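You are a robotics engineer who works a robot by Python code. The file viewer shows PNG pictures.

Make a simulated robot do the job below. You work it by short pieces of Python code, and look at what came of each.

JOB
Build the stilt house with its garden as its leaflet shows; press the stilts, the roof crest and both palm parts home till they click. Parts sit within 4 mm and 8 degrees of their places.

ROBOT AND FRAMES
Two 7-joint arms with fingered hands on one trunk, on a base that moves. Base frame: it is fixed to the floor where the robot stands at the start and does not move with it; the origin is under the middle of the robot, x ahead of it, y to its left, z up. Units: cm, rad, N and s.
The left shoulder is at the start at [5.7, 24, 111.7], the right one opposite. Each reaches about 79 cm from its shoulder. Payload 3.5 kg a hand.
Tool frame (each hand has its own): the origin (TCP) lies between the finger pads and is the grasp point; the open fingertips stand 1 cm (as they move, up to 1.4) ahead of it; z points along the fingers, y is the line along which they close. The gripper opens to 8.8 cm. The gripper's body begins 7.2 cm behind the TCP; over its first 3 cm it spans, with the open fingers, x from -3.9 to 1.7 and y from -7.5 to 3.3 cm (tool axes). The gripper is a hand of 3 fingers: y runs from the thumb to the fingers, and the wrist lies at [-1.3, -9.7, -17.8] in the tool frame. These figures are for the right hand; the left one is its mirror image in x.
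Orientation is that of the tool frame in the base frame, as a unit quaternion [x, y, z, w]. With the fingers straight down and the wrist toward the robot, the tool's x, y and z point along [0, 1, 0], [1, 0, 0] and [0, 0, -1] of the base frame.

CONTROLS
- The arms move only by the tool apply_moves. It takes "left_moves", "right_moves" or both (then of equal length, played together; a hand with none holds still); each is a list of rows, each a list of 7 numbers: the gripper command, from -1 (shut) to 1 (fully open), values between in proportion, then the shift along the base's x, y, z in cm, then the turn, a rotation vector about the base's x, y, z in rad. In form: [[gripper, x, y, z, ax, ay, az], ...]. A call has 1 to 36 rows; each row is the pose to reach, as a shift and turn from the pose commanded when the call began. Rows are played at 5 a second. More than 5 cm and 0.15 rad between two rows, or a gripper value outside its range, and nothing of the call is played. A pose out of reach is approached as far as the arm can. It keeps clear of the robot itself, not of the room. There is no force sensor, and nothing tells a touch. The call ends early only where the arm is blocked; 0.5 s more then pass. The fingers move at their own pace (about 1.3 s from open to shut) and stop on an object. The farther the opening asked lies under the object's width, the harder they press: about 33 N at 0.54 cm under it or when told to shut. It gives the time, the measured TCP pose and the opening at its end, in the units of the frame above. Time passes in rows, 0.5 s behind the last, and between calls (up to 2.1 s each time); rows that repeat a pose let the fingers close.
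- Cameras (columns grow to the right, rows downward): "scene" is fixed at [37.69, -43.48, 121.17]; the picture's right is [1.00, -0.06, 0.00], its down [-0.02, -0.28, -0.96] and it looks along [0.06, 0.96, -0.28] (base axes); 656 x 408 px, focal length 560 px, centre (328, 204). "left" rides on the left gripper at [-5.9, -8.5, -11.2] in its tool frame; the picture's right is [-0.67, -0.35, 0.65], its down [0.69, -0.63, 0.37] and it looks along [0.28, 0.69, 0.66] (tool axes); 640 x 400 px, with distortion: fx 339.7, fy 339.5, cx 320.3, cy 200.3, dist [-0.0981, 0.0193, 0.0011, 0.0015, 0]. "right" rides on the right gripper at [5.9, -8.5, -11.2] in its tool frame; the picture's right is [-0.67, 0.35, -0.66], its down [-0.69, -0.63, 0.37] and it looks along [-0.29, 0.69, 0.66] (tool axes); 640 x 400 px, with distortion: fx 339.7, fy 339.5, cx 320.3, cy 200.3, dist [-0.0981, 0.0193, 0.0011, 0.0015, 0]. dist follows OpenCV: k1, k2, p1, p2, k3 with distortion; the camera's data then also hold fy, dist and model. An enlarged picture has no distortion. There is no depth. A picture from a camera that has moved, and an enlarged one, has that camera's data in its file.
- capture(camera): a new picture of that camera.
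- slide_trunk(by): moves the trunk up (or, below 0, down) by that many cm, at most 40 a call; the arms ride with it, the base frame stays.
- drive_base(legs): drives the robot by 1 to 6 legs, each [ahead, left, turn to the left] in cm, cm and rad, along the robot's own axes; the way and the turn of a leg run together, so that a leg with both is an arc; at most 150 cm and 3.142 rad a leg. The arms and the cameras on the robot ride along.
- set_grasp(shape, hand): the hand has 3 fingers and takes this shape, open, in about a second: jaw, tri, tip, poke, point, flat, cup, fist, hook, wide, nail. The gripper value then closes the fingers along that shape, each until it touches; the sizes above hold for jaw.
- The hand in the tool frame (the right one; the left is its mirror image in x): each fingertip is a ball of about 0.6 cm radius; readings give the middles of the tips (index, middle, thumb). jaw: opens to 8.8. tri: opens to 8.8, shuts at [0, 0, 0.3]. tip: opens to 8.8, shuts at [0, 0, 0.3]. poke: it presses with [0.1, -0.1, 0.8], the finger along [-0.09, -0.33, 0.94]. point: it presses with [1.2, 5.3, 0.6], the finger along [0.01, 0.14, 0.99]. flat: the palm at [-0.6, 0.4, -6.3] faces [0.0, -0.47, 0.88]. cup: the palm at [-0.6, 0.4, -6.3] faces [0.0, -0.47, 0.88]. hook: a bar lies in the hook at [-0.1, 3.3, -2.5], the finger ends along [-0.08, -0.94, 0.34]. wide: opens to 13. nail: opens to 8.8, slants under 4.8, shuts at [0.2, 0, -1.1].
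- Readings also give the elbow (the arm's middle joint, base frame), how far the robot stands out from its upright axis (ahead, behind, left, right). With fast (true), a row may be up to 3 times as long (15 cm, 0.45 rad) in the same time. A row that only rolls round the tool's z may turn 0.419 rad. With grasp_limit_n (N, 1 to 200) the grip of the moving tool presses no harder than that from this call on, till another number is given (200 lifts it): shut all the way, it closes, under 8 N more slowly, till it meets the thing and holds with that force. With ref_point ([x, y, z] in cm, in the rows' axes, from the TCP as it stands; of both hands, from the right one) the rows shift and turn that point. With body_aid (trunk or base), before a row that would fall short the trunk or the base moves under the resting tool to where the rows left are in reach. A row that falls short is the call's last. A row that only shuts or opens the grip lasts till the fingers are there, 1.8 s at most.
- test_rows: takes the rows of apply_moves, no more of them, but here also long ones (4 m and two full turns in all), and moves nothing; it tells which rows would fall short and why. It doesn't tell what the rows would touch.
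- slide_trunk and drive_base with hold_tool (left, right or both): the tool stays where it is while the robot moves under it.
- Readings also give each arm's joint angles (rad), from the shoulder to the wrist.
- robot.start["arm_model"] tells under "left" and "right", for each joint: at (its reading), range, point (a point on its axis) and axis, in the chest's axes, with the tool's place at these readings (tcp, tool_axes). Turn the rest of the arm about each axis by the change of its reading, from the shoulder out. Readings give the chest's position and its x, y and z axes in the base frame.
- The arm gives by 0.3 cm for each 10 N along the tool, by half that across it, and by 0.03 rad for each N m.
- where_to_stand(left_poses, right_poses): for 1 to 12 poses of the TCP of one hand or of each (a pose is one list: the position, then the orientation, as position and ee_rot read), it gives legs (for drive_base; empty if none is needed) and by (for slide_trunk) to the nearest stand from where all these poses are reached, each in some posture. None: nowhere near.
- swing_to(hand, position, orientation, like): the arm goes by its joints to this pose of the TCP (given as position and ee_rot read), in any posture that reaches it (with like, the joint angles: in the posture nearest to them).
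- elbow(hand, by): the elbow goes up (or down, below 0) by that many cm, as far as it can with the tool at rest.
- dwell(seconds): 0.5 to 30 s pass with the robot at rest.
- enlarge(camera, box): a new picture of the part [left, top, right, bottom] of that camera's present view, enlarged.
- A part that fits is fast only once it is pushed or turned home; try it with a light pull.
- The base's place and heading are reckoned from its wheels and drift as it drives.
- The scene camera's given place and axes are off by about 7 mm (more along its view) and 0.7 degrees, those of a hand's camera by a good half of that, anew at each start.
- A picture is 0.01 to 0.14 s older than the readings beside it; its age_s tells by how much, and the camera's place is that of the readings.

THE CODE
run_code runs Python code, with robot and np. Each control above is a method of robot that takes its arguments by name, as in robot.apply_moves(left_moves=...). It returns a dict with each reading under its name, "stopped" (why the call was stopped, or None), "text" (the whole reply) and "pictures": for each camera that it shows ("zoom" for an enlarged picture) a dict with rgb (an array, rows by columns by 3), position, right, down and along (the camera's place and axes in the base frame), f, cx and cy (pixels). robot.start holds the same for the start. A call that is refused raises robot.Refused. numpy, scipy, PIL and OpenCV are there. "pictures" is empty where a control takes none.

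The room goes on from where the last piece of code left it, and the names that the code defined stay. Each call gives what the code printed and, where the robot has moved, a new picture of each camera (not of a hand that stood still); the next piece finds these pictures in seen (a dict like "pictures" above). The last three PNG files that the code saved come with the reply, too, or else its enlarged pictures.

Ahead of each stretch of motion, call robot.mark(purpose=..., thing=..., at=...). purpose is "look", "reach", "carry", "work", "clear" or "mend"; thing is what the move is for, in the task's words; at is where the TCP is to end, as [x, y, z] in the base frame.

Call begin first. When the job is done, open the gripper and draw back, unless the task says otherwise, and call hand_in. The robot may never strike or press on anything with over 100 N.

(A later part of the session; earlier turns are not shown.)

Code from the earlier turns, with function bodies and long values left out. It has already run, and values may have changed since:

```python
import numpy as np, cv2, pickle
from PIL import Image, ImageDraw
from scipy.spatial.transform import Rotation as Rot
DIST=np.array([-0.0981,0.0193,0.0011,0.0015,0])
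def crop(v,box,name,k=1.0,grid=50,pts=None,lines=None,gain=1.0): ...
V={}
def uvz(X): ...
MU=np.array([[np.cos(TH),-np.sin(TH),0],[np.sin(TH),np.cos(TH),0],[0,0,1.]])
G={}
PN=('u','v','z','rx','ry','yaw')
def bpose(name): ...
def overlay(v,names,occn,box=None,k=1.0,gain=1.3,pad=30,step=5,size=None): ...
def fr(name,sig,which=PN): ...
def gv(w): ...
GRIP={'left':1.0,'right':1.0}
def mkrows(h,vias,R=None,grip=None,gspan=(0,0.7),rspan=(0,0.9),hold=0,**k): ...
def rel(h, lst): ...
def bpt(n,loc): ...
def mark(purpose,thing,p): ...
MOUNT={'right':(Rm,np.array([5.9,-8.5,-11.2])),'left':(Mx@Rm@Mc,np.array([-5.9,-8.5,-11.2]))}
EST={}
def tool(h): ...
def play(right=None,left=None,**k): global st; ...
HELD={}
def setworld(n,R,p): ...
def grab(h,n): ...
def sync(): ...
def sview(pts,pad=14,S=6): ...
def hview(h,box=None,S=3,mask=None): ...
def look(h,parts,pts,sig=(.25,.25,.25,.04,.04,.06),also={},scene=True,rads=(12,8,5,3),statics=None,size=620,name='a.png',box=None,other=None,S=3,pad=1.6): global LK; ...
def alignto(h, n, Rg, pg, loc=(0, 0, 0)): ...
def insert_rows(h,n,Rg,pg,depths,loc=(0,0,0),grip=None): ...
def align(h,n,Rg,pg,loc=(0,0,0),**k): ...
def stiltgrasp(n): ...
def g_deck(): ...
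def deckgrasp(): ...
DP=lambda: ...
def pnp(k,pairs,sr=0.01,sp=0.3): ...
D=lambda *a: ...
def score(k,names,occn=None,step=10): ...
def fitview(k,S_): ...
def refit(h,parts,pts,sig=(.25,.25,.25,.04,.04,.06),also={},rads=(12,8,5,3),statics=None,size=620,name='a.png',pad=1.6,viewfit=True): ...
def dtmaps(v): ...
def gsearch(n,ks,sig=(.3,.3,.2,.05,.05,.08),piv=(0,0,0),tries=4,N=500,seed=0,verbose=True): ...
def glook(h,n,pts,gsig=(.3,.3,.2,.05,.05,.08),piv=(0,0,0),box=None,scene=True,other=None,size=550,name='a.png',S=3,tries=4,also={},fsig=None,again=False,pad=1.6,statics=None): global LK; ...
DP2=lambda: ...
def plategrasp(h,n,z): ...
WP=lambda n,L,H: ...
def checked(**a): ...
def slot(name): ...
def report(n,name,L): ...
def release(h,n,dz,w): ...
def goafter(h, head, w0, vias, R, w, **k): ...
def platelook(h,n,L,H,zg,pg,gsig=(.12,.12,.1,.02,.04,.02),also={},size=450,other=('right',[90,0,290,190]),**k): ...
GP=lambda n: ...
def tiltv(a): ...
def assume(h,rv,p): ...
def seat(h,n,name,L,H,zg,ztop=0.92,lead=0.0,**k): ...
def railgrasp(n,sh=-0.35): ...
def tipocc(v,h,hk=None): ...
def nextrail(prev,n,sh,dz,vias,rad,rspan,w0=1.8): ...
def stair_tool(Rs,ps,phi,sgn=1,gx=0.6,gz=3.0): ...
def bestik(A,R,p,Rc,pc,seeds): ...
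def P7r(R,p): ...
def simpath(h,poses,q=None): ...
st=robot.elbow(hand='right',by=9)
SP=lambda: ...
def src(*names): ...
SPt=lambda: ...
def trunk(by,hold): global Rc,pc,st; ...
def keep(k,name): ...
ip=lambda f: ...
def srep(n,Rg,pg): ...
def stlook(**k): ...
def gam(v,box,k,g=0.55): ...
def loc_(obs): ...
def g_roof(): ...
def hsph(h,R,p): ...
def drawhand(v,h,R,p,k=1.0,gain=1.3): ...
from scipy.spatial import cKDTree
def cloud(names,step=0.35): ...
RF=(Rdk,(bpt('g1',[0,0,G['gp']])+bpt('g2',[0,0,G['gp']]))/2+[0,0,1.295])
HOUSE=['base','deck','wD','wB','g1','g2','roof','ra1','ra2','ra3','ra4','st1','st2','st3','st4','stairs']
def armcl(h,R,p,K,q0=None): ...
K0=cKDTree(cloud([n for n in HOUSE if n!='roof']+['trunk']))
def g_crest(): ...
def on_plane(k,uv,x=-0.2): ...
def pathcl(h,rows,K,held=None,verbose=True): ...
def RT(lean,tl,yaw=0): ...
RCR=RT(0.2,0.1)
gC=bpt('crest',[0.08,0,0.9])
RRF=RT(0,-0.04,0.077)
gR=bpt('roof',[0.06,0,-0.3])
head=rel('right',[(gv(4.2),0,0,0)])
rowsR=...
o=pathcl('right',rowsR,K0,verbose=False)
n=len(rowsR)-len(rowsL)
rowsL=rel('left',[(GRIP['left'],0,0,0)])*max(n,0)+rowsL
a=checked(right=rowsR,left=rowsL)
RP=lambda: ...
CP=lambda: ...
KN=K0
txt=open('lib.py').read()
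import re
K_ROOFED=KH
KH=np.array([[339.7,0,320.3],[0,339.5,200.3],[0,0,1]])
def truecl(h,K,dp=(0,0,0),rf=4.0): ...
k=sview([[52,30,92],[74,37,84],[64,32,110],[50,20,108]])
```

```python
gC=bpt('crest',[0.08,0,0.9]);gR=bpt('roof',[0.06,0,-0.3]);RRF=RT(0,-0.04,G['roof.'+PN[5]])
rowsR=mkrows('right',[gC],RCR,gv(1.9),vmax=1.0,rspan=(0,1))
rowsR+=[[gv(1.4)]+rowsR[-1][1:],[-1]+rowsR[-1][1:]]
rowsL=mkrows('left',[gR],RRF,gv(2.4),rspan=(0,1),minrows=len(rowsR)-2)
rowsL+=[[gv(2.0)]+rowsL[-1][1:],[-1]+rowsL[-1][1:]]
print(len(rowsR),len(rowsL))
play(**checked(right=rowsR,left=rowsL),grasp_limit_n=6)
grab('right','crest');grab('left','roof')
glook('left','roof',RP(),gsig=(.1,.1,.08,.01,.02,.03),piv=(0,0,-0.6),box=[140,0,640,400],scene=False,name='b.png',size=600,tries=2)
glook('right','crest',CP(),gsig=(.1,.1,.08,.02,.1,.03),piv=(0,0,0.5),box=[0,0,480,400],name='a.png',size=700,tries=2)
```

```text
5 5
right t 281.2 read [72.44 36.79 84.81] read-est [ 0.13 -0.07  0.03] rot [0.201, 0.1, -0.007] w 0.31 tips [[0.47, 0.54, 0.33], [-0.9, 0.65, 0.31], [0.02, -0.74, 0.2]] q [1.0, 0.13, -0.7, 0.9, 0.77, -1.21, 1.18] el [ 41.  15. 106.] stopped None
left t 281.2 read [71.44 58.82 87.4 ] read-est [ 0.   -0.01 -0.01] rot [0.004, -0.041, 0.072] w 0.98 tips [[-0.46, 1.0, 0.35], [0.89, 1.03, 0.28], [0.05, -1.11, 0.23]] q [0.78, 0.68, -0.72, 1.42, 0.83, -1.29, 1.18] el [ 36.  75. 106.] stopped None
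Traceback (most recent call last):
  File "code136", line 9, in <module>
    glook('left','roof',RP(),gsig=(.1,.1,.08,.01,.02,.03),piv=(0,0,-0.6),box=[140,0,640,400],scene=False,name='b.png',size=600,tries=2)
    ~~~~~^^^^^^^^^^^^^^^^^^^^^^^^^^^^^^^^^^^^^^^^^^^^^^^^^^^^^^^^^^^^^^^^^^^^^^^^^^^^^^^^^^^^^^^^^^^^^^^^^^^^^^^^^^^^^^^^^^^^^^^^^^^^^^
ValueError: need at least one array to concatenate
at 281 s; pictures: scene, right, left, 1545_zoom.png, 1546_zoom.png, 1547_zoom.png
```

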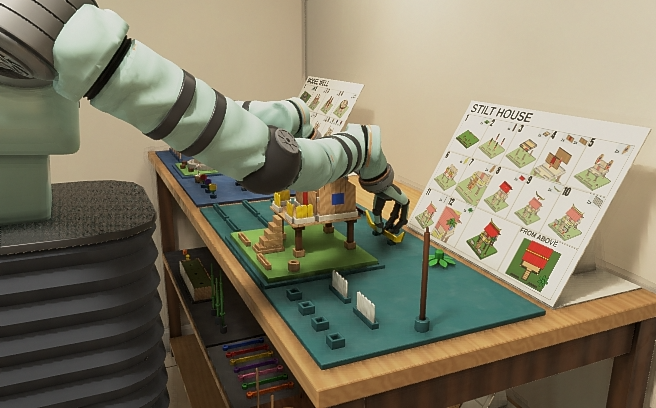

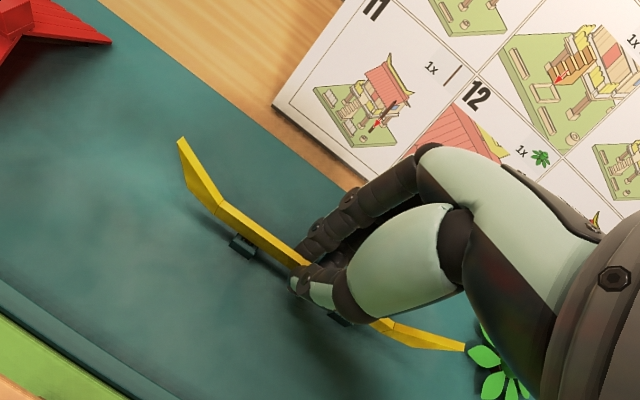

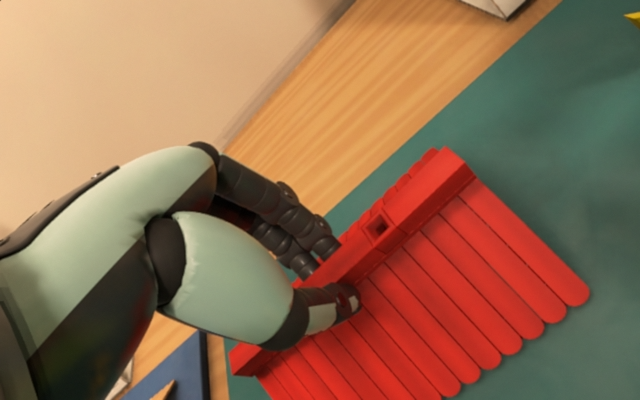

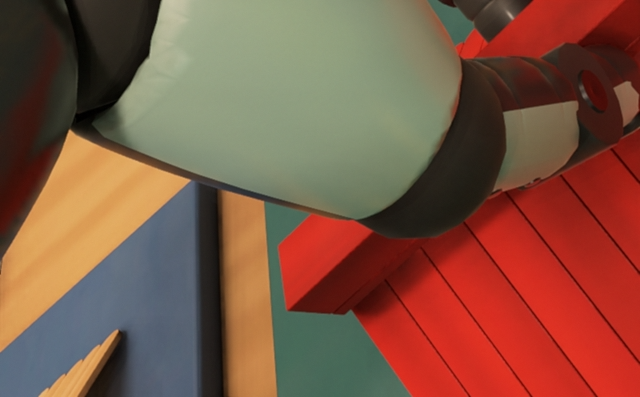

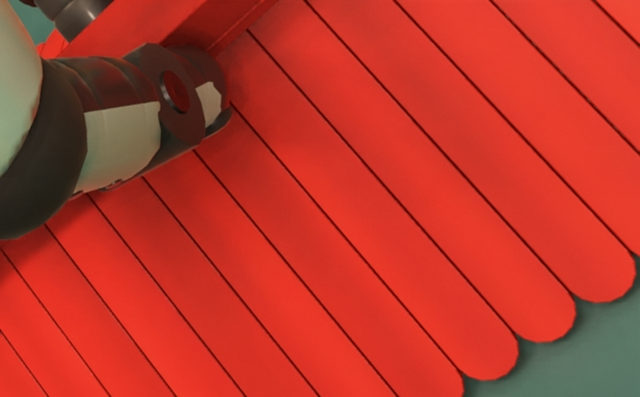

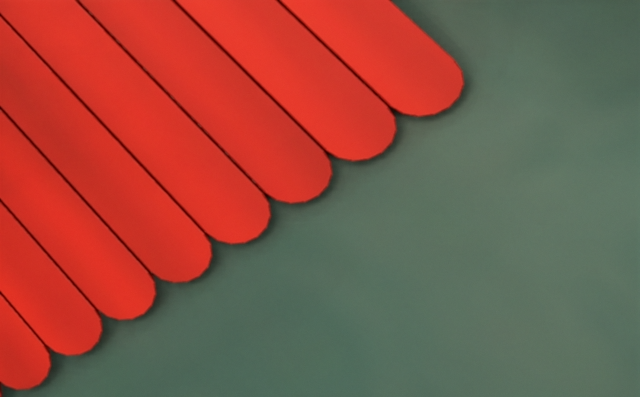

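```python
glook('right','crest',CP(),gsig=(.1,.1,.08,.02,.1,.03),piv=(0,0,0.5),box=[0,0,480,400],name='a.png',size=800,tries=2)
Rt,pt=EST['right'];Rq,pq=bpose('crest')
print('tips in crest frame',[(Rq.T@(Rt@np.array(t)+pt-pq)).round(2).tolist() for t in st['right_fingertips']])
```

```text
r208 view score 0.58 tries 8 [-0.06  0.06  0.03]
est change [-0.05 -0.07  0.01] [-0.0007, 0.003, 0.0025]
search [0.81 0.81] [-0.048, 0.04, 0.067, -0.001, 0.02, 0.004]
est change [0. 0. 0.] [0.0, 0.0, 0.0]
r208:n438 in0.92 s209:n413 in0.89
crest 72.141 36.823 1.094 -0.006 0.028 0.006 sd [0.009, 0.009, 0.01, 0.002, 0.002, 0.001] score [0.92, 0.8]
in hand [-0.13 -0.04  0.87] [-0.205, -0.075, 0.008]
tips in crest frame [[0.63, 0.47, 0.61], [0.72, -0.87, 0.34], [-0.65, 0.0, 0.74]]
at 281 s; pictures: a.png
```

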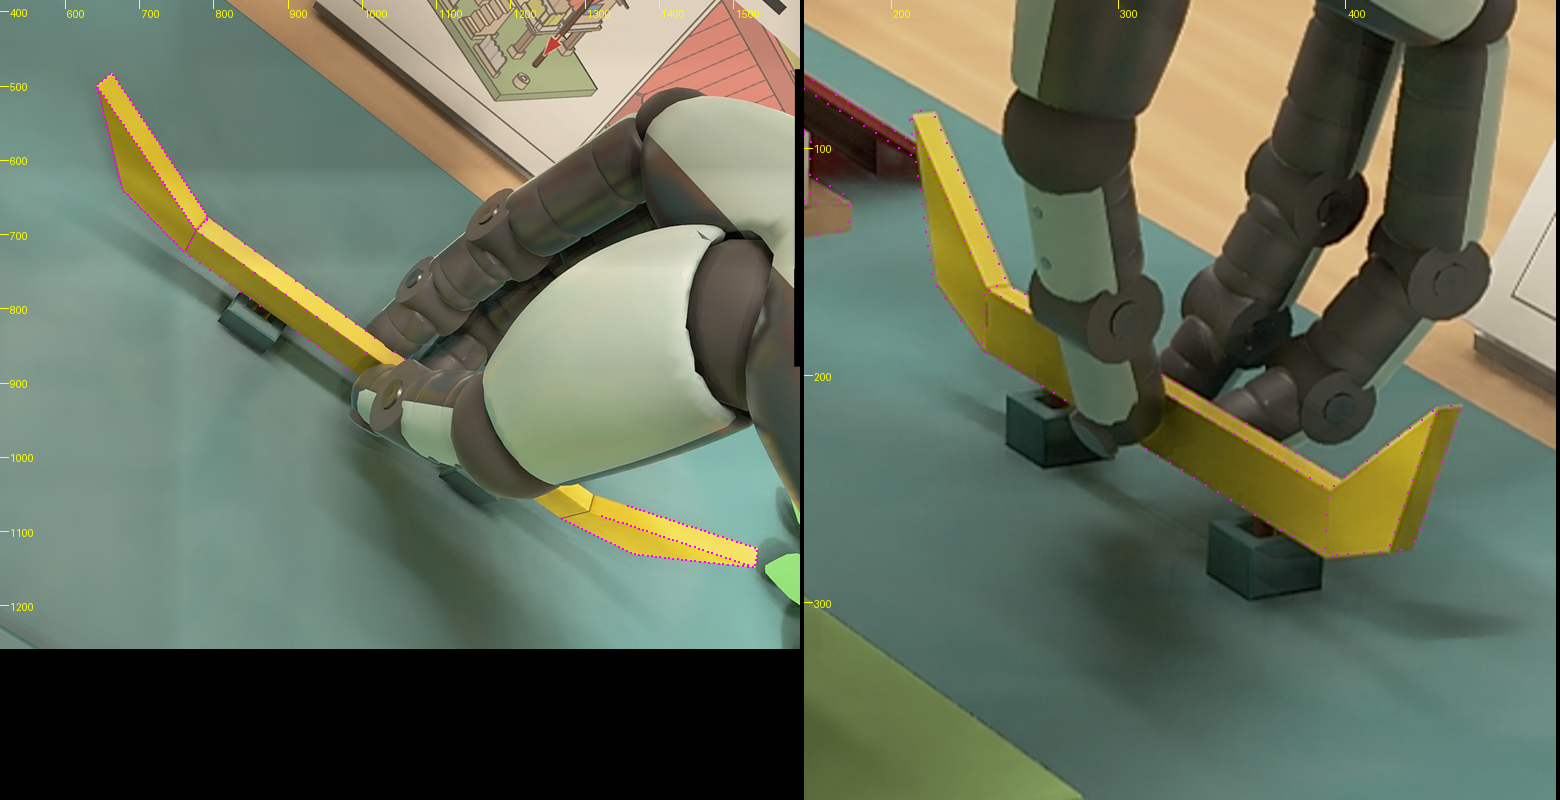

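```python
mark('carry','roof (left hand); the right hand lifts the crest and waits aside',RF[1]+[0,0,-0.3])
play(**checked(right=rel('right',[(-1,0.05,0.02,0.2),(-1,0.08,0.04,0.6),(-1,0.08,0.04,1.2),(-1,0.08,0.04,2.0),(-1,0.08,0.04,2.6)]),left=rel('left',[(-1,0,0,0.2),(-1,0,0,0.6),(-1,0,0,1.2),(-1,0,0,2.0),(-1,0,0,2.6)])))
sync()
glook('right','crest',CP(),gsig=(.1,.1,.1,.02,.1,.04),piv=(0,0,0.5),box=[0,0,480,400],name='a.png',size=800,tries=2)
Rt,pt=EST['right'];Rq,pq=bpose('crest')
print('tips in crest frame',[(Rq.T@(Rt@np.array(t)+pt-pq)).round(2).tolist() for t in st['right_fingertips']])
```

```text
right t 282.6 read [72.57 36.82 87.37] read-est [ 0.21  0.02 -0.05] rot [0.201, 0.1, -0.007] w 0.29 tips [[0.47, 0.54, 0.33], [-0.9, 0.65, 0.31], [0.11, -0.7, 0.17]] q [1.01, 0.14, -0.67, 0.97, 0.8, -1.3, 1.21] el [ 41.  15. 106.] stopped None
left t 282.6 read [71.44 58.93 90.11] read-est [-0.   0.1  0.1] rot [0.004, -0.041, 0.072] w 0.98 tips [[-0.46, 1.0, 0.35], [0.89, 1.03, 0.28], [0.05, -1.11, 0.23]] q [0.8, 0.7, -0.7, 1.48, 0.89, -1.37, 1.2] el [ 36.  75. 107.] stopped None
r210 view score 0.34 tries 8 [-0.05  0.04  0.1 ]
est change [ 0.07  0.08 -0.07] [0.0004, -0.0024, -0.0027]
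search [0.84 0.84] [-0.039, 0.004, 0.02, -0.009, 0.101, -0.012]
est change [0. 0. 0.] [0.0, 0.0, 0.0]
r210:n440 in0.80 s211:n419 in0.88
crest 72.187 36.950 3.656 -0.013 0.126 -0.008 sd [0.009, 0.011, 0.01, 0.001, 0.003, 0.001] score [0.89, 0.88]
in hand [-0.13 -0.13  0.85] [-0.21, 0.025, -0.012]
tips in crest frame [[0.65, 0.48, 0.65], [0.78, -0.86, 0.39], [-0.59, 0.09, 0.7]]
at 283 s; pictures: scene, right, left, a.png
```

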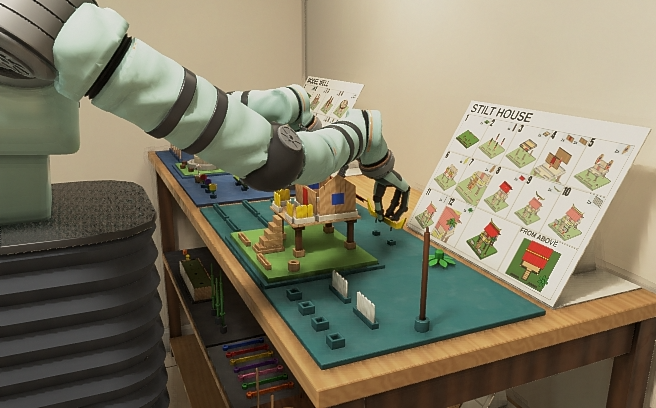

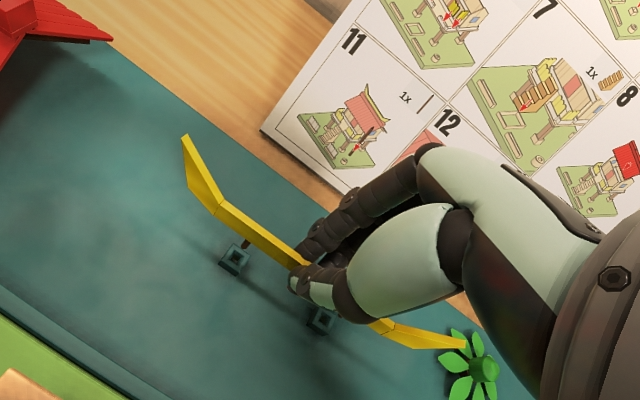

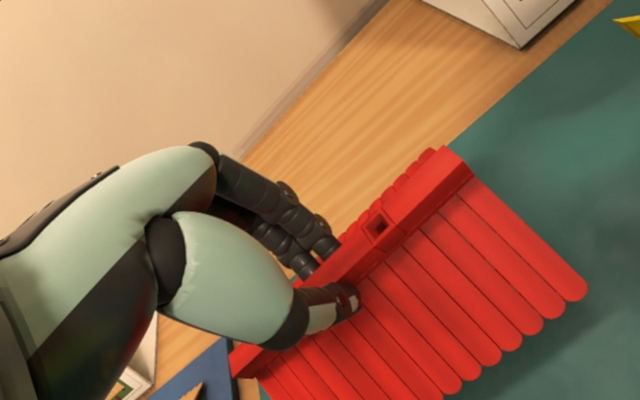

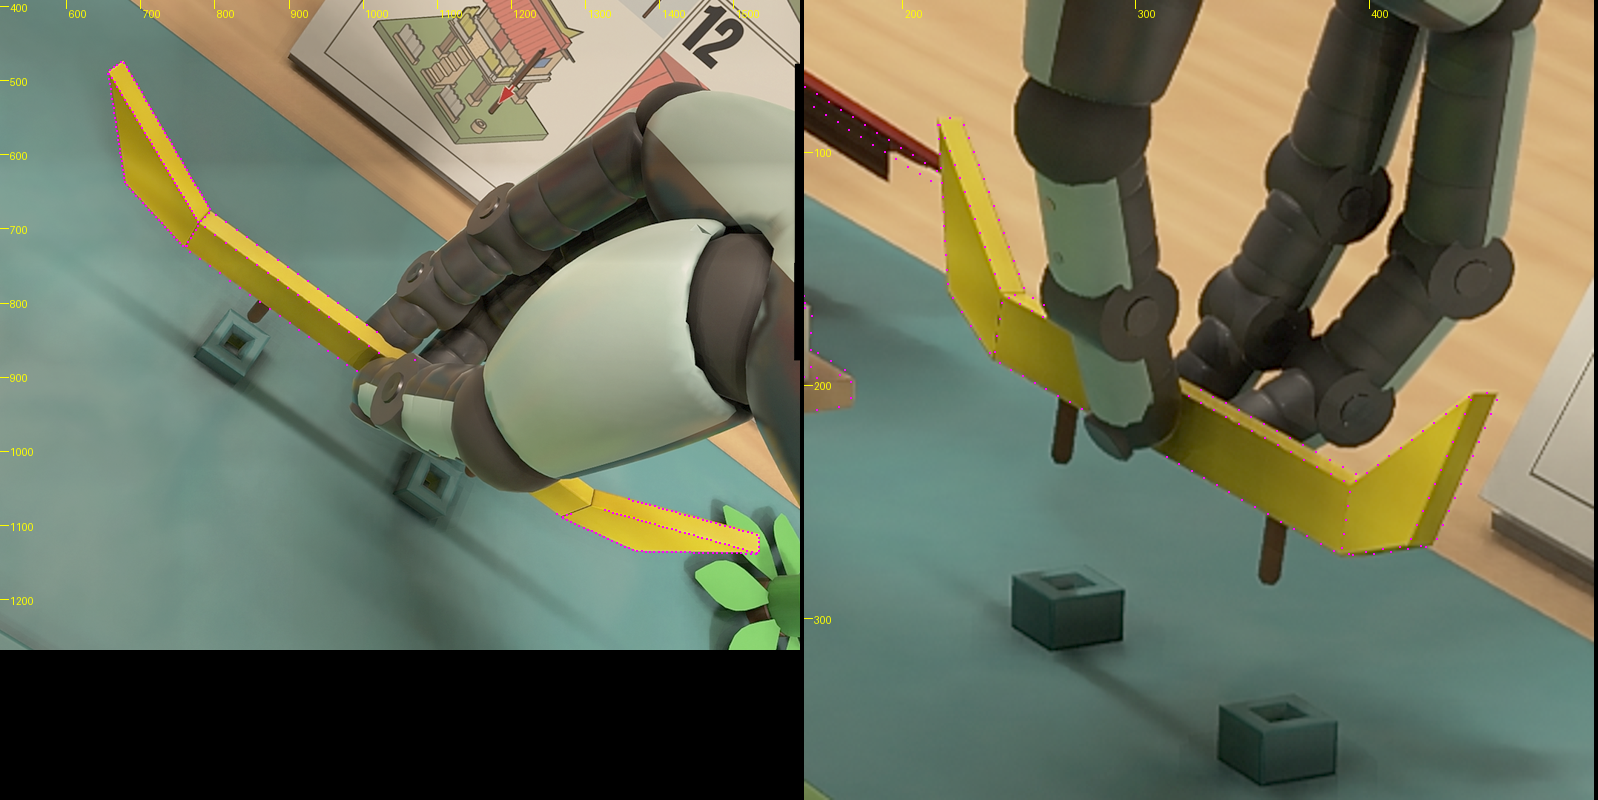

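```python
def heldcloud(h):
    n=HELD[h][0];R,p=EST[h];return (cloud([n],0.7)-p)@R
Rt,pt=alignto('left','roof',RF[0],RF[1]+[0,0,1.15])
p0=EST['left'][1];q0=EST['right'][1]
rowsL=mkrows('left',[p0+[-0.5,0,5],[63,52,104],[pt[0],pt[1]+1,104],pt],Rt,rad=[3,5,2],rspan=(0.2,0.8),vmax=2.6)
rowsR=mkrows('right',[q0+[0,0,5],[71.5,17,102]],RT(0.2,0),rad=4,vmax=3.2)
print(len(rowsL),len(rowsR))
oL=pathcl('left',rowsL,KN,heldcloud('left'),verbose=False);oR=pathcl('right',rowsR,KN,heldcloud('right'),verbose=False)
print([(float(x[3]),float(x[6])) for x in oL]);print([(float(x[3]),float(x[6])) for x in oR])
def mutual(rowsL,rowsR):
    n=max(len(rowsL),len(rowsR));out=[];qs={h:np.array(st[h+'_joint angles']) for h in EST}
    for i in range(n):
        S={}
        for h,rows in (('left',rowsL),('right',rowsR)):
            r=rows[min(i,len(rows)-1)];R0,p0=tool(h);R=Rot.from_rotvec(MU.T@np.array(r[4:])).as_matrix()@R0;p=p0+MU.T@np.array(r[1:4])
            d,_,qs[h],e,m,el,C,rr_=armcl(h,R,p,KN,qs[h]);C=np.vstack([C,p]);rr_=np.r_[rr_,2]
            if h in HELD: H_=heldcloud(h)[::7]@R.T+p;C=np.vstack([C,H_]);rr_=np.r_[rr_,np.zeros(len(H_))]
            S[h]=(C,rr_)
        D=np.linalg.norm(S['left'][0][:,None]-S['right'][0][None],axis=2)-S['left'][1][:,None]-S['right'][1][None];out.append(round(float(D.min()),1))
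    return out
mu_=mutual(rowsL,rowsR);print(mu_)
a=checked(left=rowsL,right=rowsR)
assert min(mu_)>3 and min(x[6] for x in oL[:-3])>1.0 and min(x[3] for x in oR)>1.5
play(**a)
sync()
def rlook(gsig=(.2,.2,.2,.02,.04,.03),**k):
    sync();glook('left','roof',RP(),gsig=gsig,piv=(0,0,-0.6),box=[140,0,640,400],size=900,tries=2,**k);srep('roof',*RF)
rlook()
```

```text
16 12
[(8.6, 4.2), (9.5, 5.6), (10.4, 7.3), (11.0, 6.8), (11.9, 5.6), (12.5, 4.4), (11.8, 2.9), (10.9, 1.5), (9.9, 2.2), (8.9, 2.6), (8.1, 3.0), (7.9, 3.3), (8.1, 3.4), (7.4, 2.4), (6.7, 1.4), (6.4, 0.9)]
[(3.5, 8.2), (4.7, 8.1), (5.5, 8.2), (5.8, 8.4), (6.3, 8.5), (7.7, 8.4), (9.9, 8.6), (12.3, 9.2), (14.5, 10.3), (16.2, 11.3), (17.1, 12.1), (16.9, 12.5)]
[7.3, 7.5, 8.1, 9.1, 10.7, 12.2, 13.5, 14.3, 14.5, 14.0, 13.1, 11.8, 10.5, 10.1, 10.4, 10.6]
right t 287.0 read [ 71.56  17.03 102.14] read-est [0.06 0.03 0.14] rot [0.205, 0.003, 0.0] w 0.19 tips [[0.47, 0.54, 0.33], [-1.02, 0.49, 0.3], [0.07, -0.7, 0.21]] q [0.86, 0.64, -0.37, 1.58, 1.22, -1.7, 1.17] el [ 39.  -1. 108.] stopped None
left t 287.0 read [ 59.51  36.88 100.7 ] read-est [-0.1  -0.09  0.1 ] rot [0.005, -0.035, 0.003] w 0.76 tips [[-0.46, 1.0, 0.35], [0.89, 0.9, 0.26], [-0.01, -1.11, 0.29]] q [1.09, 0.42, -0.92, 1.87, 1.24, -2.2, 2.03] el [ 42.  64. 110.] stopped None
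l212 view score 0.7 tries 3 [ 0.11  0.12 -0.02]
est change [-0.13  0.01  0.11] [-0.0028, 0.0052, 0.0073]
search [0.46 0.46] [0.088, -0.013, -0.077, -0.003, -0.032, 0.037]
est change [0. 0. 0.] [0.0, 0.0, 0.0]
l212:n508 in0.81 s213:n569 in0.11
roof 59.462 36.994 18.080 -0.009 -0.025 0.042 sd [0.015, 0.011, 0.014, 0.002, 0.003, 0.001] score [0.76, 0.14]
in hand [-0.    0.01 -0.24] [-0.01, 0.01, 0.035]
roof off [-0.07, 0.02, 1.19] rot [-0.01, -0.024, 0.042]
at 287 s; pictures: scene, right, left, a.png
```

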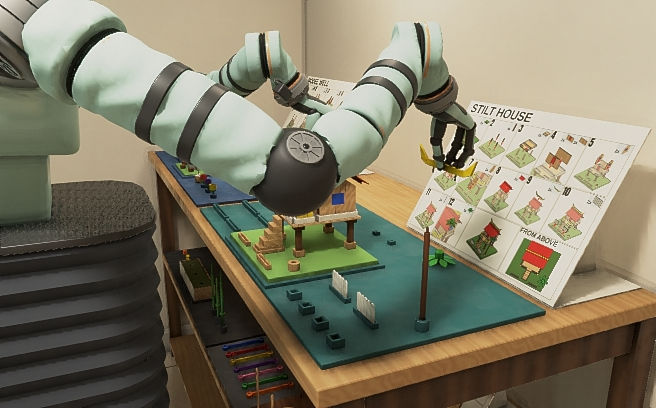

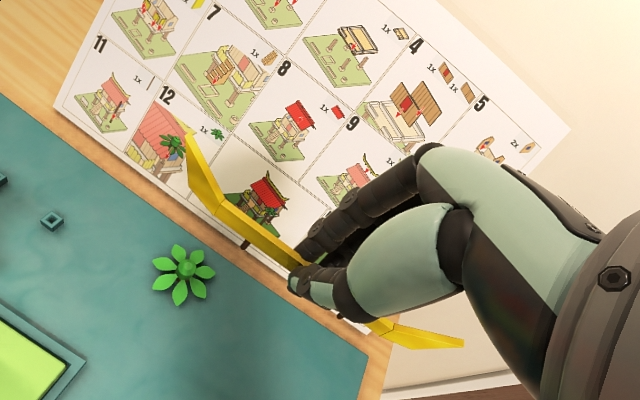

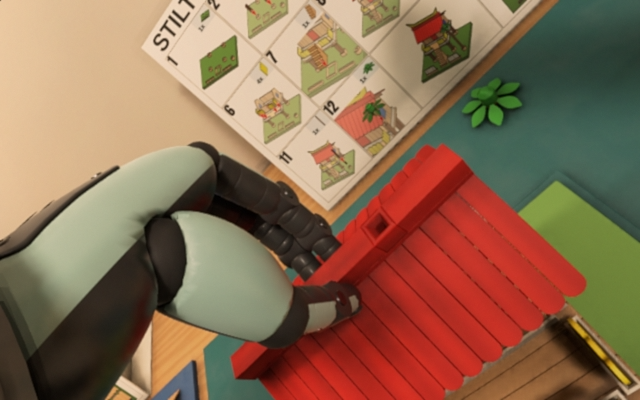

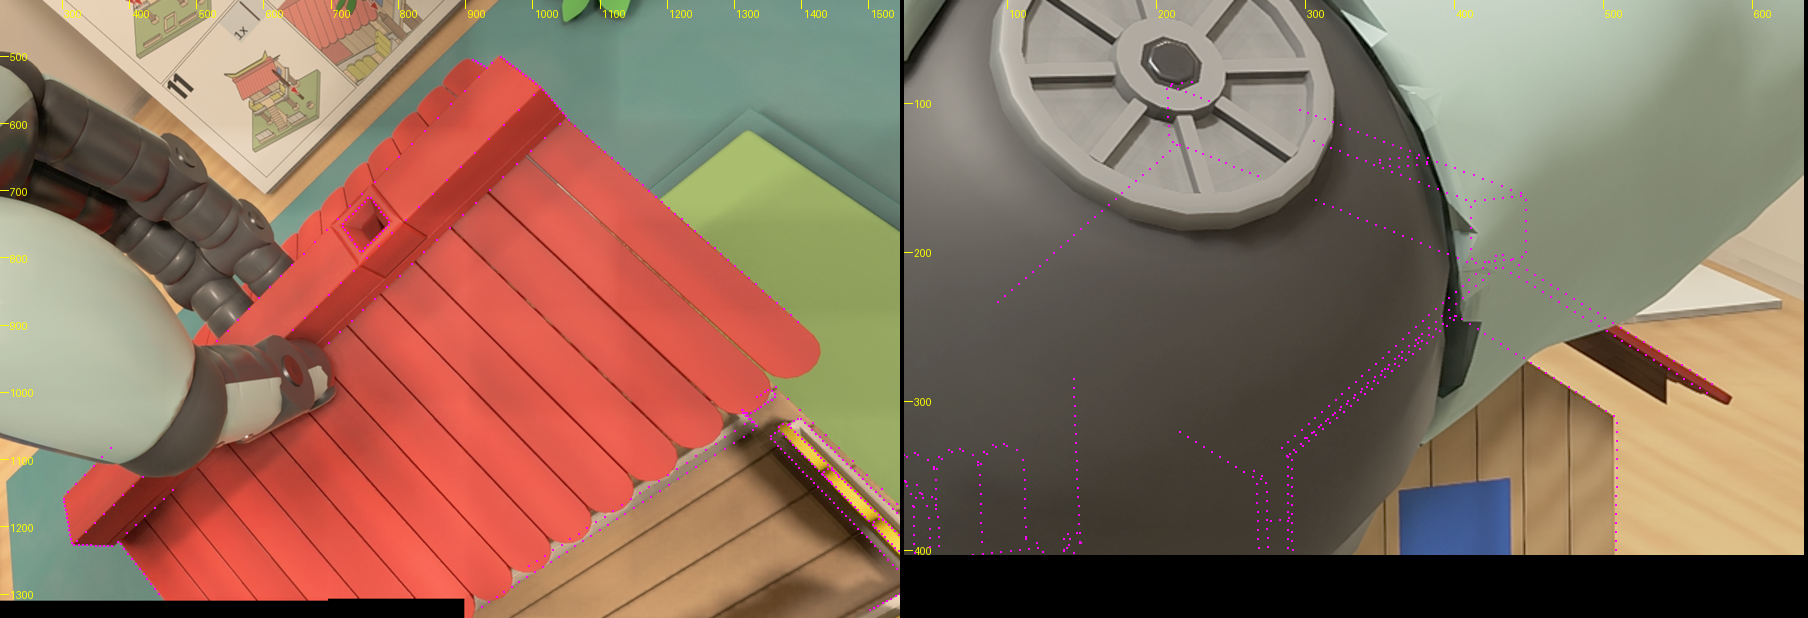

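```python
keep(hview('right',[0,170,260,400],S=5),'rH')
rlook(gsig=(.1,.1,.1,.02,.02,.02),scene=False,name='b.png',again=False)
align('left','roof',RF[0],RF[1]+[0,0,0.88])
rlook(gsig=(.1,.1,.1,.02,.02,.02),scene=False)
```

```text
l215 view score 0.66 tries 8 [ 0.12  0.13 -0.  ]
est change [ 0.   -0.   -0.01] [0.0003, 0.0002, 0.0]
search [0.83 0.82] [-0.005, 0.003, 0.005, -0.001, 0.004, -0.001]
est change [0. 0. 0.] [0.0, 0.0, 0.0]
l215:n498 in0.82
roof 59.466 36.992 18.071 -0.009 -0.023 0.041 sd [0.018, 0.012, 0.027, 0.002, 0.004, 0.001] score [0.76]
in hand [-0.    0.01 -0.24] [-0.011, 0.012, 0.034]
roof off [-0.07, 0.01, 1.18] rot [-0.01, -0.022, 0.041]
left t 287.8 read [ 59.56  36.93 100.26] read-est [ 0.02 -0.05 -0.13] rot [0.014, -0.02, -0.043] w 0.76 tips [[-0.46, 1.0, 0.35], [0.89, 0.9, 0.26], [-0.01, -1.11, 0.29]] q [1.08, 0.43, -0.92, 1.86, 1.24, -2.15, 1.95] el [ 42.  65. 110.] stopped None
l216 view score 0.67 tries 8 [ 0.16  0.04 -0.11]
est change [ 0.    0.01 -0.01] [0.0012, -0.0053, -0.0065]
search [0.83 0.83] [-0.014, 0.002, 0.02, -0.001, -0.006, 0.0]
est change [0. 0. 0.] [0.0, 0.0, 0.0]
l216:n505 in0.86
roof 59.528 36.987 17.767 0.002 -0.008 -0.004 sd [0.014, 0.012, 0.028, 0.002, 0.004, 0.002] score [0.76]
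in hand [-0.    0.01 -0.24] [-0.01, 0.01, 0.035]
roof off [-0.01, 0.01, 0.88] rot [0.002, -0.007, -0.005]
at 288 s; pictures: scene, left, b.png, a.png
```

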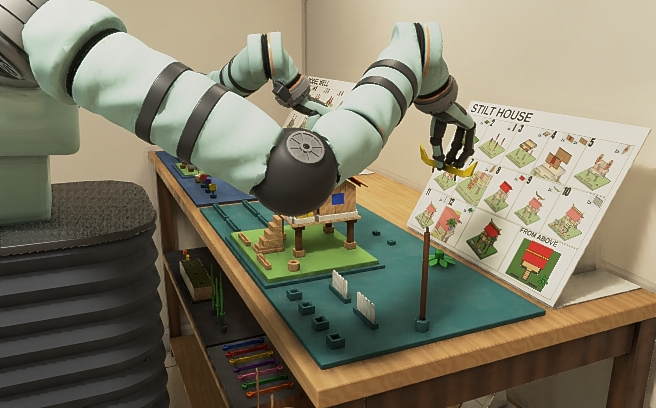

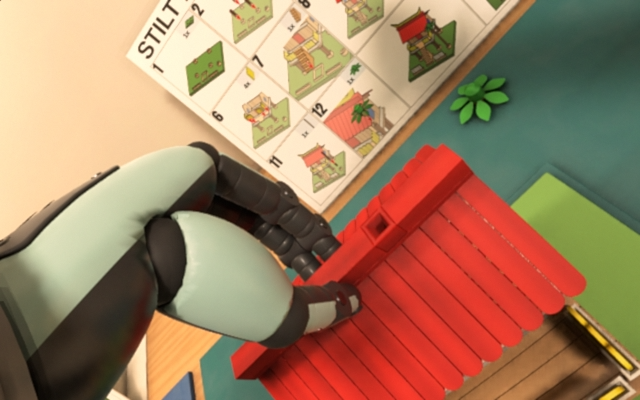

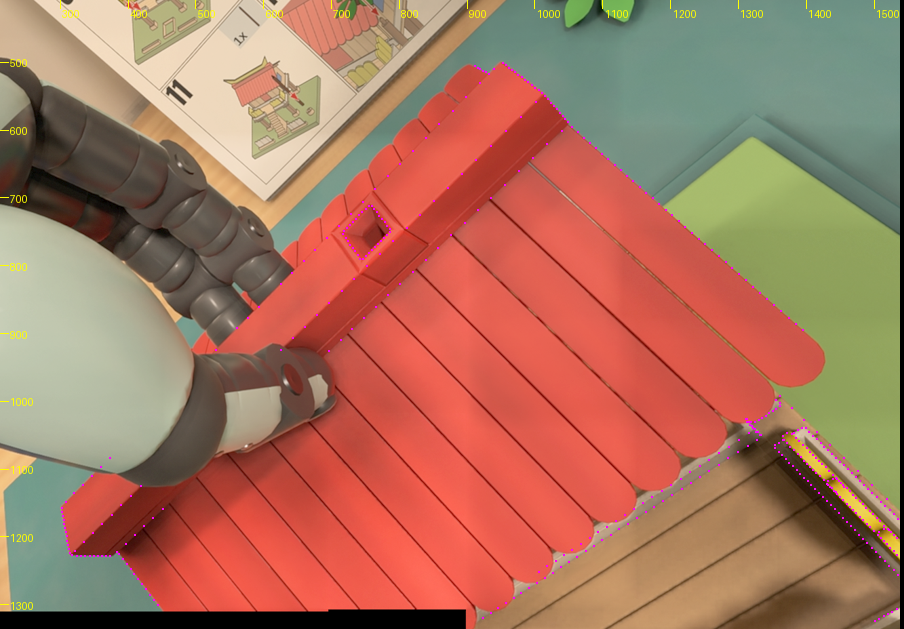

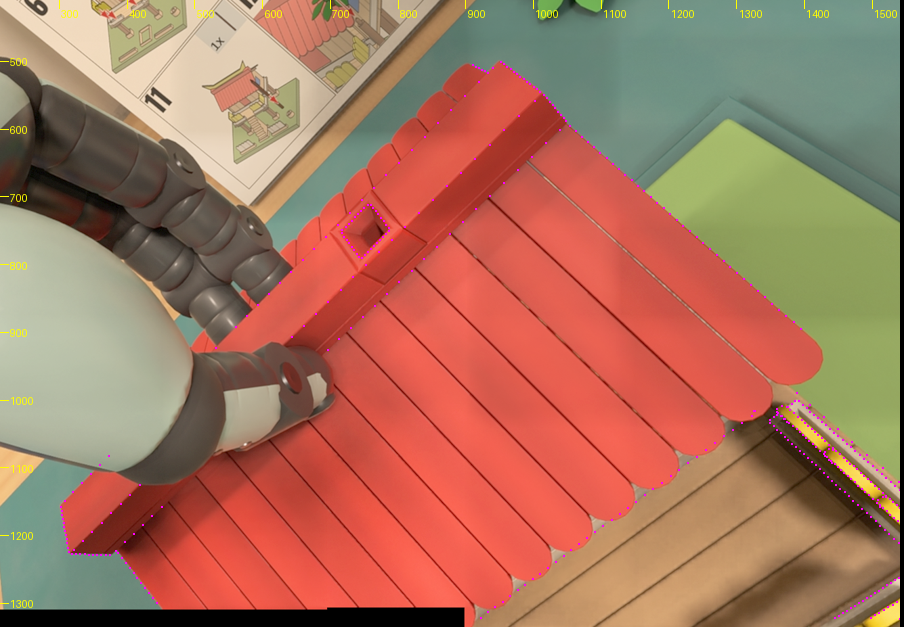

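```python
RF=(RF[0],RF[1]+[0,-0.03,0])
play(left=insert_rows('left','roof',RF[0],RF[1],[0.75,0.6,0.45,0.35]))
rlook(gsig=(.1,.1,.15,.04,.03,.02),scene=False)
```

```text
left t 289.0 read [59.76 37.07 99.8 ] read-est [ 0.22  0.13 -0.06] rot [0.017, -0.01, -0.036] w 0.76 tips [[-0.46, 1.0, 0.35], [0.89, 0.9, 0.26], [-0.01, -1.11, 0.29]] q [1.08, 0.43, -0.92, 1.85, 1.23, -2.15, 1.95] el [ 43.  65. 109.] stopped None
l217 view score 0.75 tries 1 [ 0.08 -0.07 -0.22]
est change [0.07 0.06 0.03] [0.0051, 0.0032, 0.0027]
search [0.82 0.81] [-0.011, 0.001, 0.019, -0.001, -0.003, 0.0]
est change [0. 0. 0.] [0.0, 0.0, 0.0]
l217:n470 in0.88
roof 59.601 37.003 17.268 0.006 0.001 0.004 sd [0.015, 0.012, 0.035, 0.002, 0.004, 0.002] score [0.76]
in hand [-0.    0.01 -0.24] [-0.01, 0.01, 0.036]
roof off [0.06, 0.05, 0.38] rot [0.006, 0.002, 0.004]
at 289 s; pictures: scene, left, a.png
```

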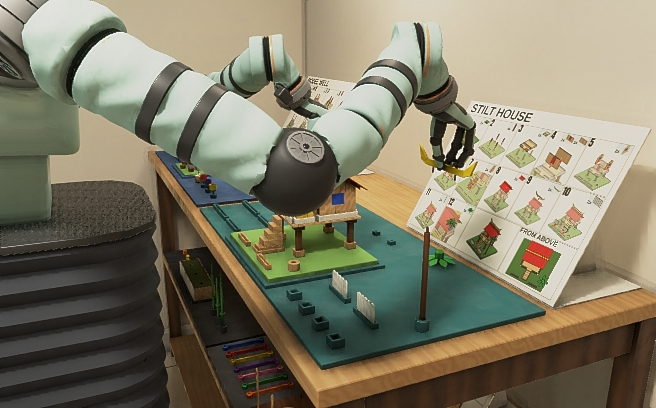

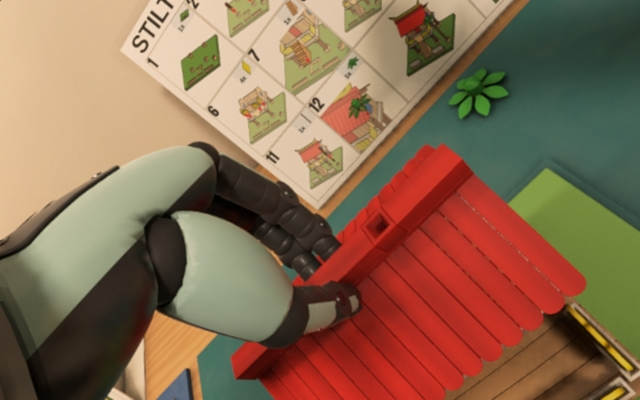

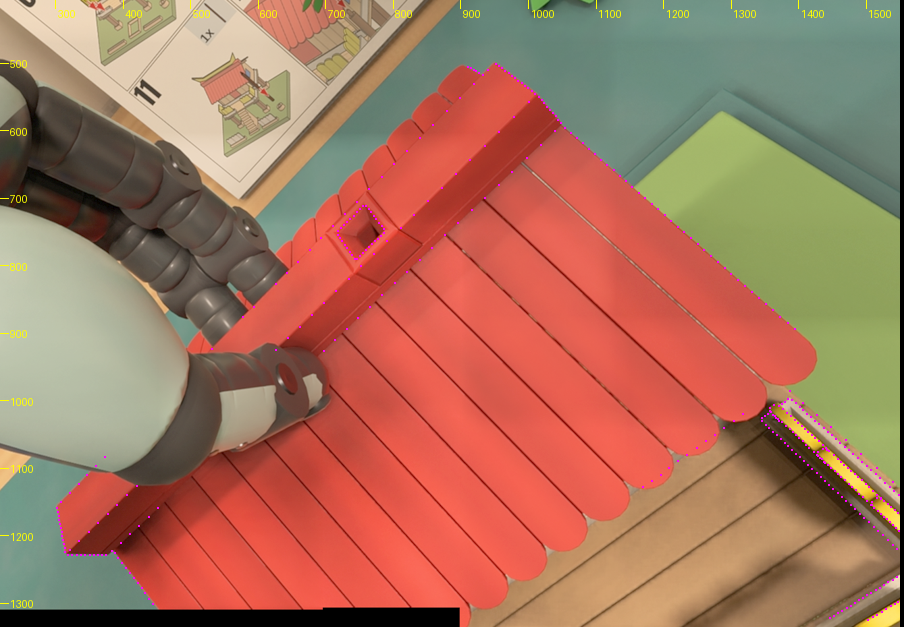

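```python
play(left=insert_rows('left','roof',RF[0],RF[1],[0.25,0.12,0.03,-0.02]))
rlook(gsig=(.1,.1,.15,.04,.03,.02),scene=False)
k=sview(RP(),pad=5);overlay(V[k],['roof','g2'],['roof','g2'],size=700,step=8).save('b.png')
```

```text
left t 290.1 read [59.69 37.   99.55] read-est [0.15 0.06 0.06] rot [0.014, -0.013, -0.042] w 0.76 tips [[-0.46, 1.0, 0.35], [0.89, 0.9, 0.26], [-0.01, -1.11, 0.29]] q [1.07, 0.43, -0.92, 1.86, 1.22, -2.13, 1.94] el [ 42.  65. 109.] stopped None
l218 view score 0.7 tries 1 [ 0.02 -0.06 -0.08]
est change [0.07 0.06 0.15] [0.0009, -0.0019, -0.0027]
search [0.82 0.81] [-0.001, -0.001, 0.034, -0.004, -0.001, 0.003]
est change [0. 0. 0.] [0.0, 0.0, 0.0]
l218:n469 in0.83
roof 59.603 37.010 17.063 -0.001 -0.002 0.002 sd [0.017, 0.012, 0.047, 0.002, 0.004, 0.002] score [0.76]
in hand [-0.    0.01 -0.25] [-0.013, 0.011, 0.039]
roof off [0.07, 0.06, 0.17] rot [-0.002, -0.001, 0.002]
at 290 s; pictures: scene, left, a.png, b.png
```

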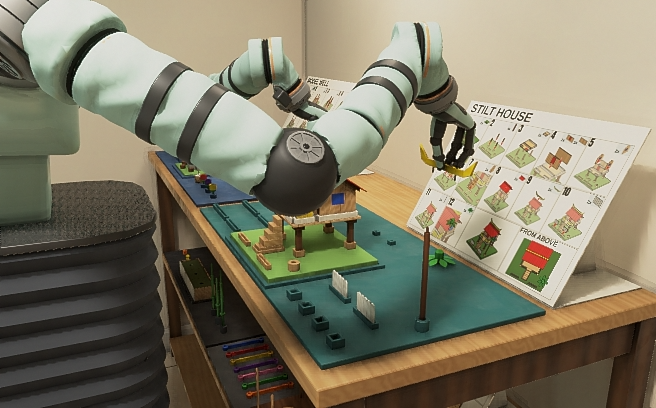

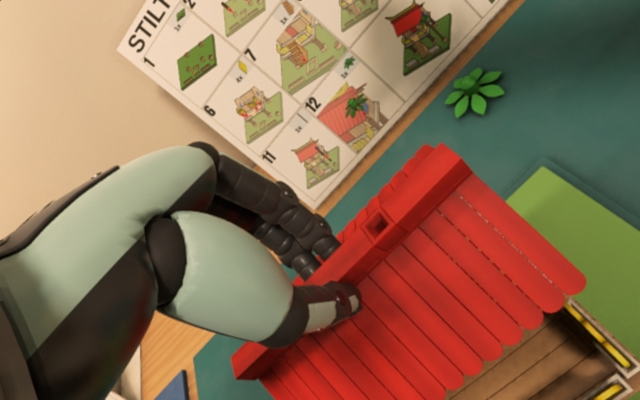

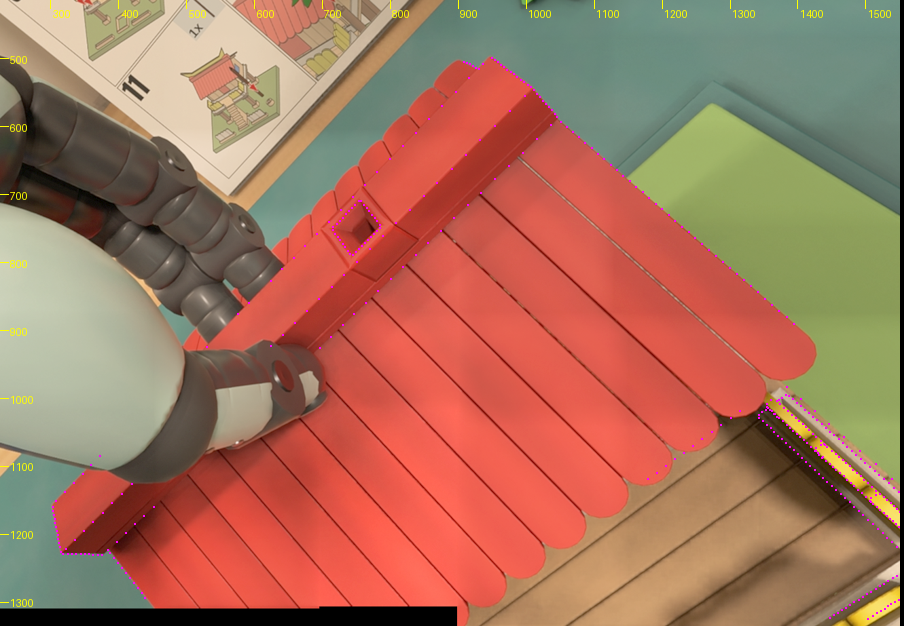

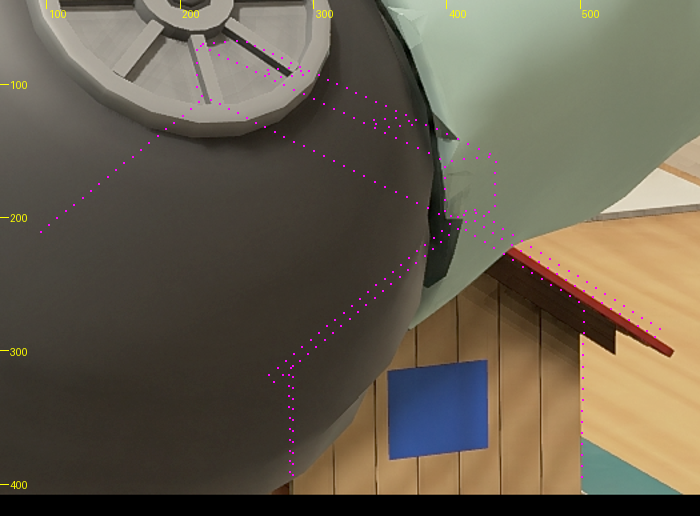

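```python
from matplotlib.path import Path as MPath
```

```text
Traceback (most recent call last):
  File "code143", line 1, in <module>
    from matplotlib.path import Path as MPath
ModuleNotFoundError: No module named 'matplotlib'
at 290 s; pictures: none, as the robot has not moved
```

```python
LMASK=np.array([(0,235),(110,160),(200,135),(290,165),(345,220),(380,320),(350,365),(270,385),(0,400)],np.float32)
def pix(h,R,p,X):
    Rm,pm=MOUNT[h];q=(np.array(X)-(p+R@pm))@(R@Rm)
    uv=cv2.projectPoints(q.reshape(-1,1,3),np.zeros(3),np.zeros(3),KH,DIST)[0].reshape(-1,2);return uv,q
KEY=np.array([[59.5,34,100],[59.5,40,100],[59.5,29.4,104],[59.5,44.6,104],[45.7,28,85],[45.7,45.7,85],[49.5,26.6,85],[49.5,26.6,100]])
Rr_=[hsph('right',RT(0,0),np.array([59.5,40,100.8])),hsph('right',RT(0,0),np.array([45.7,42.9,88]))]
CR=np.vstack([a for a,b in Rr_]+[[[59.5,44.6,103]]]);rR=np.r_[Rr_[0][1],Rr_[1][1],0]
rng=np.random.default_rng(0);res=[]
for i in range(30000):
    p=np.array([rng.uniform(46,62),rng.uniform(50,66),rng.uniform(98,114)]);an=(rng.uniform(-.4,.4),rng.uniform(-.4,.1),rng.uniform(-1.3,-.3));R=RT(*an)
    uv,q=pix('left',R,p,KEY)
    m=min(uv[:,0].min(),640-uv[:,0].max(),uv[:,1].min(),400-uv[:,1].max(),min(-cv2.pointPolygonTest(LMASK,(float(a),float(b)),True) for a,b in uv))
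    if m<15: continue
    C,r=hsph('left',R,p);C=np.vstack([C,p]);r=np.r_[r,3]
    dd=(np.linalg.norm(C[:,None]-CR[None],axis=2)-r[:,None]-rR[None]).min()
    if dd>5: res.append((min(m,30)-np.linalg.norm(q[:2],axis=1).mean()-10*np.linalg.norm(an[:2]),m,dd,p,an))
res.sort(key=lambda x:-x[0]);print(len(res))
for s_,m,dd,p,an in res[:10]:
    d,i,q,e,mm,el,_,_=armcl('left',RT(*an),p,K_ROOFED);print(round(s_,1),round(m),round(dd,1),p.round(1),np.round(an,2),'e',round(e,2),'m',round(mm,2),el.round(0),q.round(1))
Image.new('RGB',(8,8)).save('a.png')
```

```text
2287
-1.8 31 5.9 [ 59.7  50.5 109.7] [-0.26  0.03 -0.76] e 0.0 m 0.72 [ 38.  80. 117.] [ 1.   1.  -0.6  1.8  2.  -1.5  0.7]
-2.1 31 5.3 [ 61.6  51.8 106.6] [-0.31 -0.03 -1.06] e 0.0 m 0.66 [ 39.  77. 113.] [ 1.   0.8 -0.5  1.5  2.2 -1.7  0.2]
-2.9 33 6.1 [ 58.   52.5 107.3] [-0.3  -0.09 -0.78] e 0.0 m 0.62 [ 34.  82. 113.] [ 0.8  1.  -0.5  1.9  2.  -1.4  0.5]
-2.9 41 6.3 [ 59.1  51.9 108.7] [-0.31 -0.01 -0.78] e 0.0 m 0.71 [ 36.  81. 115.] [ 0.9  1.  -0.5  1.8  2.  -1.5  0.6]
-3.1 35 6.5 [ 60.4  51.1 110.9] [-0.18  0.04 -1.14] e 0.0 m 0.63 [ 40.  78. 118.] [ 1.1  0.9 -0.6  1.6  2.2 -1.7  0.3]
-3.4 29 5.3 [ 59.3  50.8 108.5] [-0.22 -0.07 -1.09] e 0.0 m 0.72 [ 38.  79. 114.] [ 1.   0.9 -0.5  1.7  2.1 -1.6  0.3]
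-3.4 46 5.5 [ 60.1  51.4 108.1] [-0.37 -0.03 -0.94] e 0.0 m 0.69 [ 38.  79. 114.] [ 0.9  0.9 -0.5  1.6  2.2 -1.6  0.4]
-3.4 31 6.2 [ 58.6  53.6 101.4] [-0.36 -0.25 -1.02] e 0.0 m 0.72 [ 32.  79. 107.] [ 0.6  0.8 -0.3  1.7  2.1 -1.5  0. ]
-3.6 34 6.1 [ 57.3  53.4 102.3] [-0.28 -0.27 -1.05] e 0.0 m 0.74 [ 31.  81. 107.] [ 0.6  0.9 -0.3  1.8  2.1 -1.4 -0. ]
-3.7 36 5.6 [ 55.5  53.3 107. ] [-0.28 -0.1  -0.69] e 0.0 m 0.47 [ 31.  84. 114.] [ 0.7  1.1 -0.4  2.   1.9 -1.3  0.6]
at 290 s; pictures: a.png
```

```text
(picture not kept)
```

```python
HELD.pop('left');setworld('roof',RF[0],RF[1]+[0,0,-0.03]);K_R=cKDTree(cloud(HOUSE+['trunk']))
EST['left']=(EST['left'][0],EST['left'][1]+[-0.05,-0.05,-0.15])
p0=EST['left'][1];q0=EST['right'][1]
LOBS=(RT(-0.3,-0.1,-0.9),np.array([58,54,106.]))
rowsL=goafter('left',rel('left',[(gv(2.6),0,0,0)]),2.6,[p0+[0,0,4.0],LOBS[1]],LOBS[0],3.0,rad=2.5,rspan=(0.25,0.95))
CF=lambda:bpose('roof')
Rt,pt=alignto('right','crest',CF()[0],CF()[1]+[0,0,1.7])
rowsR=mkrows('right',[[66,27,104.3],[pt[0],pt[1]-0.5,104.6],pt],Rt,rad=[4,1.5],vmax=2.6)
rowsR=rel('right',[(-1,0,0,0)])*max(len(rowsL)+2-len(rowsR),0)+rowsR
print(len(rowsL),len(rowsR))
oL=pathcl('left',rowsL,K_R,verbose=False);oR=pathcl('right',rowsR,K_R,heldcloud('right'),verbose=False)
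print([(float(x[3]),float(x[5])) for x in oL]);print([(float(x[3]),float(x[6])) for x in oR])
mu_=mutual(rowsL,rowsR);print(mu_)
a=checked(left=rowsL,right=rowsR)
assert min(mu_)>3 and min(x[6] for x in oR)>1.5 and min(x[3] for x in oR)>1.5
mark('carry','roof crest (the left hand lets go of the roof and draws back)',pt-[0,0,1.4])
play(**a);sync()
def clook(gsig=(.15,.15,.15,.02,.06,.03),rs=(.15,.15,.15,.02,.02,.02),**k):
    sync();glook('right','crest',CP()+RP(),gsig=gsig,piv=(0,0,0.5),box=[0,0,500,400],size=640,tries=2,other=('left',[260,0,640,300]),also=fr('roof',rs),**k);srep('roof',*RF);srep('crest',*CF())
clook()
```

```text
15 17
[(2.1, 0.7), (2.6, 0.7), (3.7, 1.3), (4.9, 2.3), (5.6, 3.0), (6.0, 3.4), (6.2, 3.6), (6.5, 3.9), (7.1, 4.5), (8.0, 5.6), (8.9, 6.8), (9.8, 7.8), (10.6, 8.7), (11.1, 9.3), (11.3, 9.6)]
[(16.0, 11.2), (16.0, 11.2), (16.0, 11.2), (16.0, 11.2), (15.4, 10.6), (13.8, 9.6), (12.0, 8.7), (10.5, 7.9), (9.2, 7.1), (8.2, 6.2), (7.6, 5.3), (7.6, 4.5), (7.2, 4.1), (6.8, 4.0), (6.0, 3.3), (4.9, 2.2), (4.5, 1.7)]
[12.7, 12.5, 12.4, 12.5, 12.4, 12.2, 12.7, 12.5, 12.2, 11.8, 11.1, 10.2, 9.1, 8.2, 7.7, 7.7, 7.7]
right t 295.7 read [ 59.74  37.06 102.43] read-est [0.08 0.17 0.15] rot [0.213, -0.026, 0.015] w 0.11 tips [[0.47, 0.54, 0.33], [-1.02, 0.49, 0.3], [0.07, -0.7, 0.21]] q [0.93, 0.34, -0.7, 1.91, 1.12, -2.11, 1.88] el [ 41.   8. 105.] stopped None
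left t 295.7 read [ 58.1   53.93 105.86] read-est [ 0.1  -0.07 -0.14] rot [-0.33, 0.042, -0.907] w 2.83 tips [[-0.51, 2.13, 0.3], [0.87, 2.0, 0.36], [0.01, -2.24, 0.32]] q [0.71, 0.84, -0.25, 1.81, 2.04, -1.69, 0.41] el [ 34.  80. 109.] stopped None
r220 view score 0.63 tries 8 [ 0.04 -0.15  0.1 ]
l222 view score 0.64 tries 8 [-0.    0.03 -0.13]
est change [0.   0.18 0.11] [0.0042, 0.0043, -0.0003]
search [0.69 0.69] [0.025, -0.003, -0.095, 0.004, 0.033, -0.001]
est change [0. 0. 0.] [0.0, 0.0, 0.0]
r220:n880 in0.86 s221:n785 in0.52 l222:n3027 in0.80
crest 59.522 37.188 18.572 0.011 0.026 0.005 sd [0.005, 0.007, 0.005, 0.001, 0.002, 0.001] score [0.88, 0.58, 0.74]
in hand [-0.16 -0.12  0.95] [-0.201, 0.053, -0.012]
roof off [-0.03, 0.06, -0.01] rot [0.001, 0.002, 0.005]
crest off [0.02, 0.19, 1.69] rot [0.01, 0.025, -0.0]
at 296 s; pictures: scene, right, left, a.png
```

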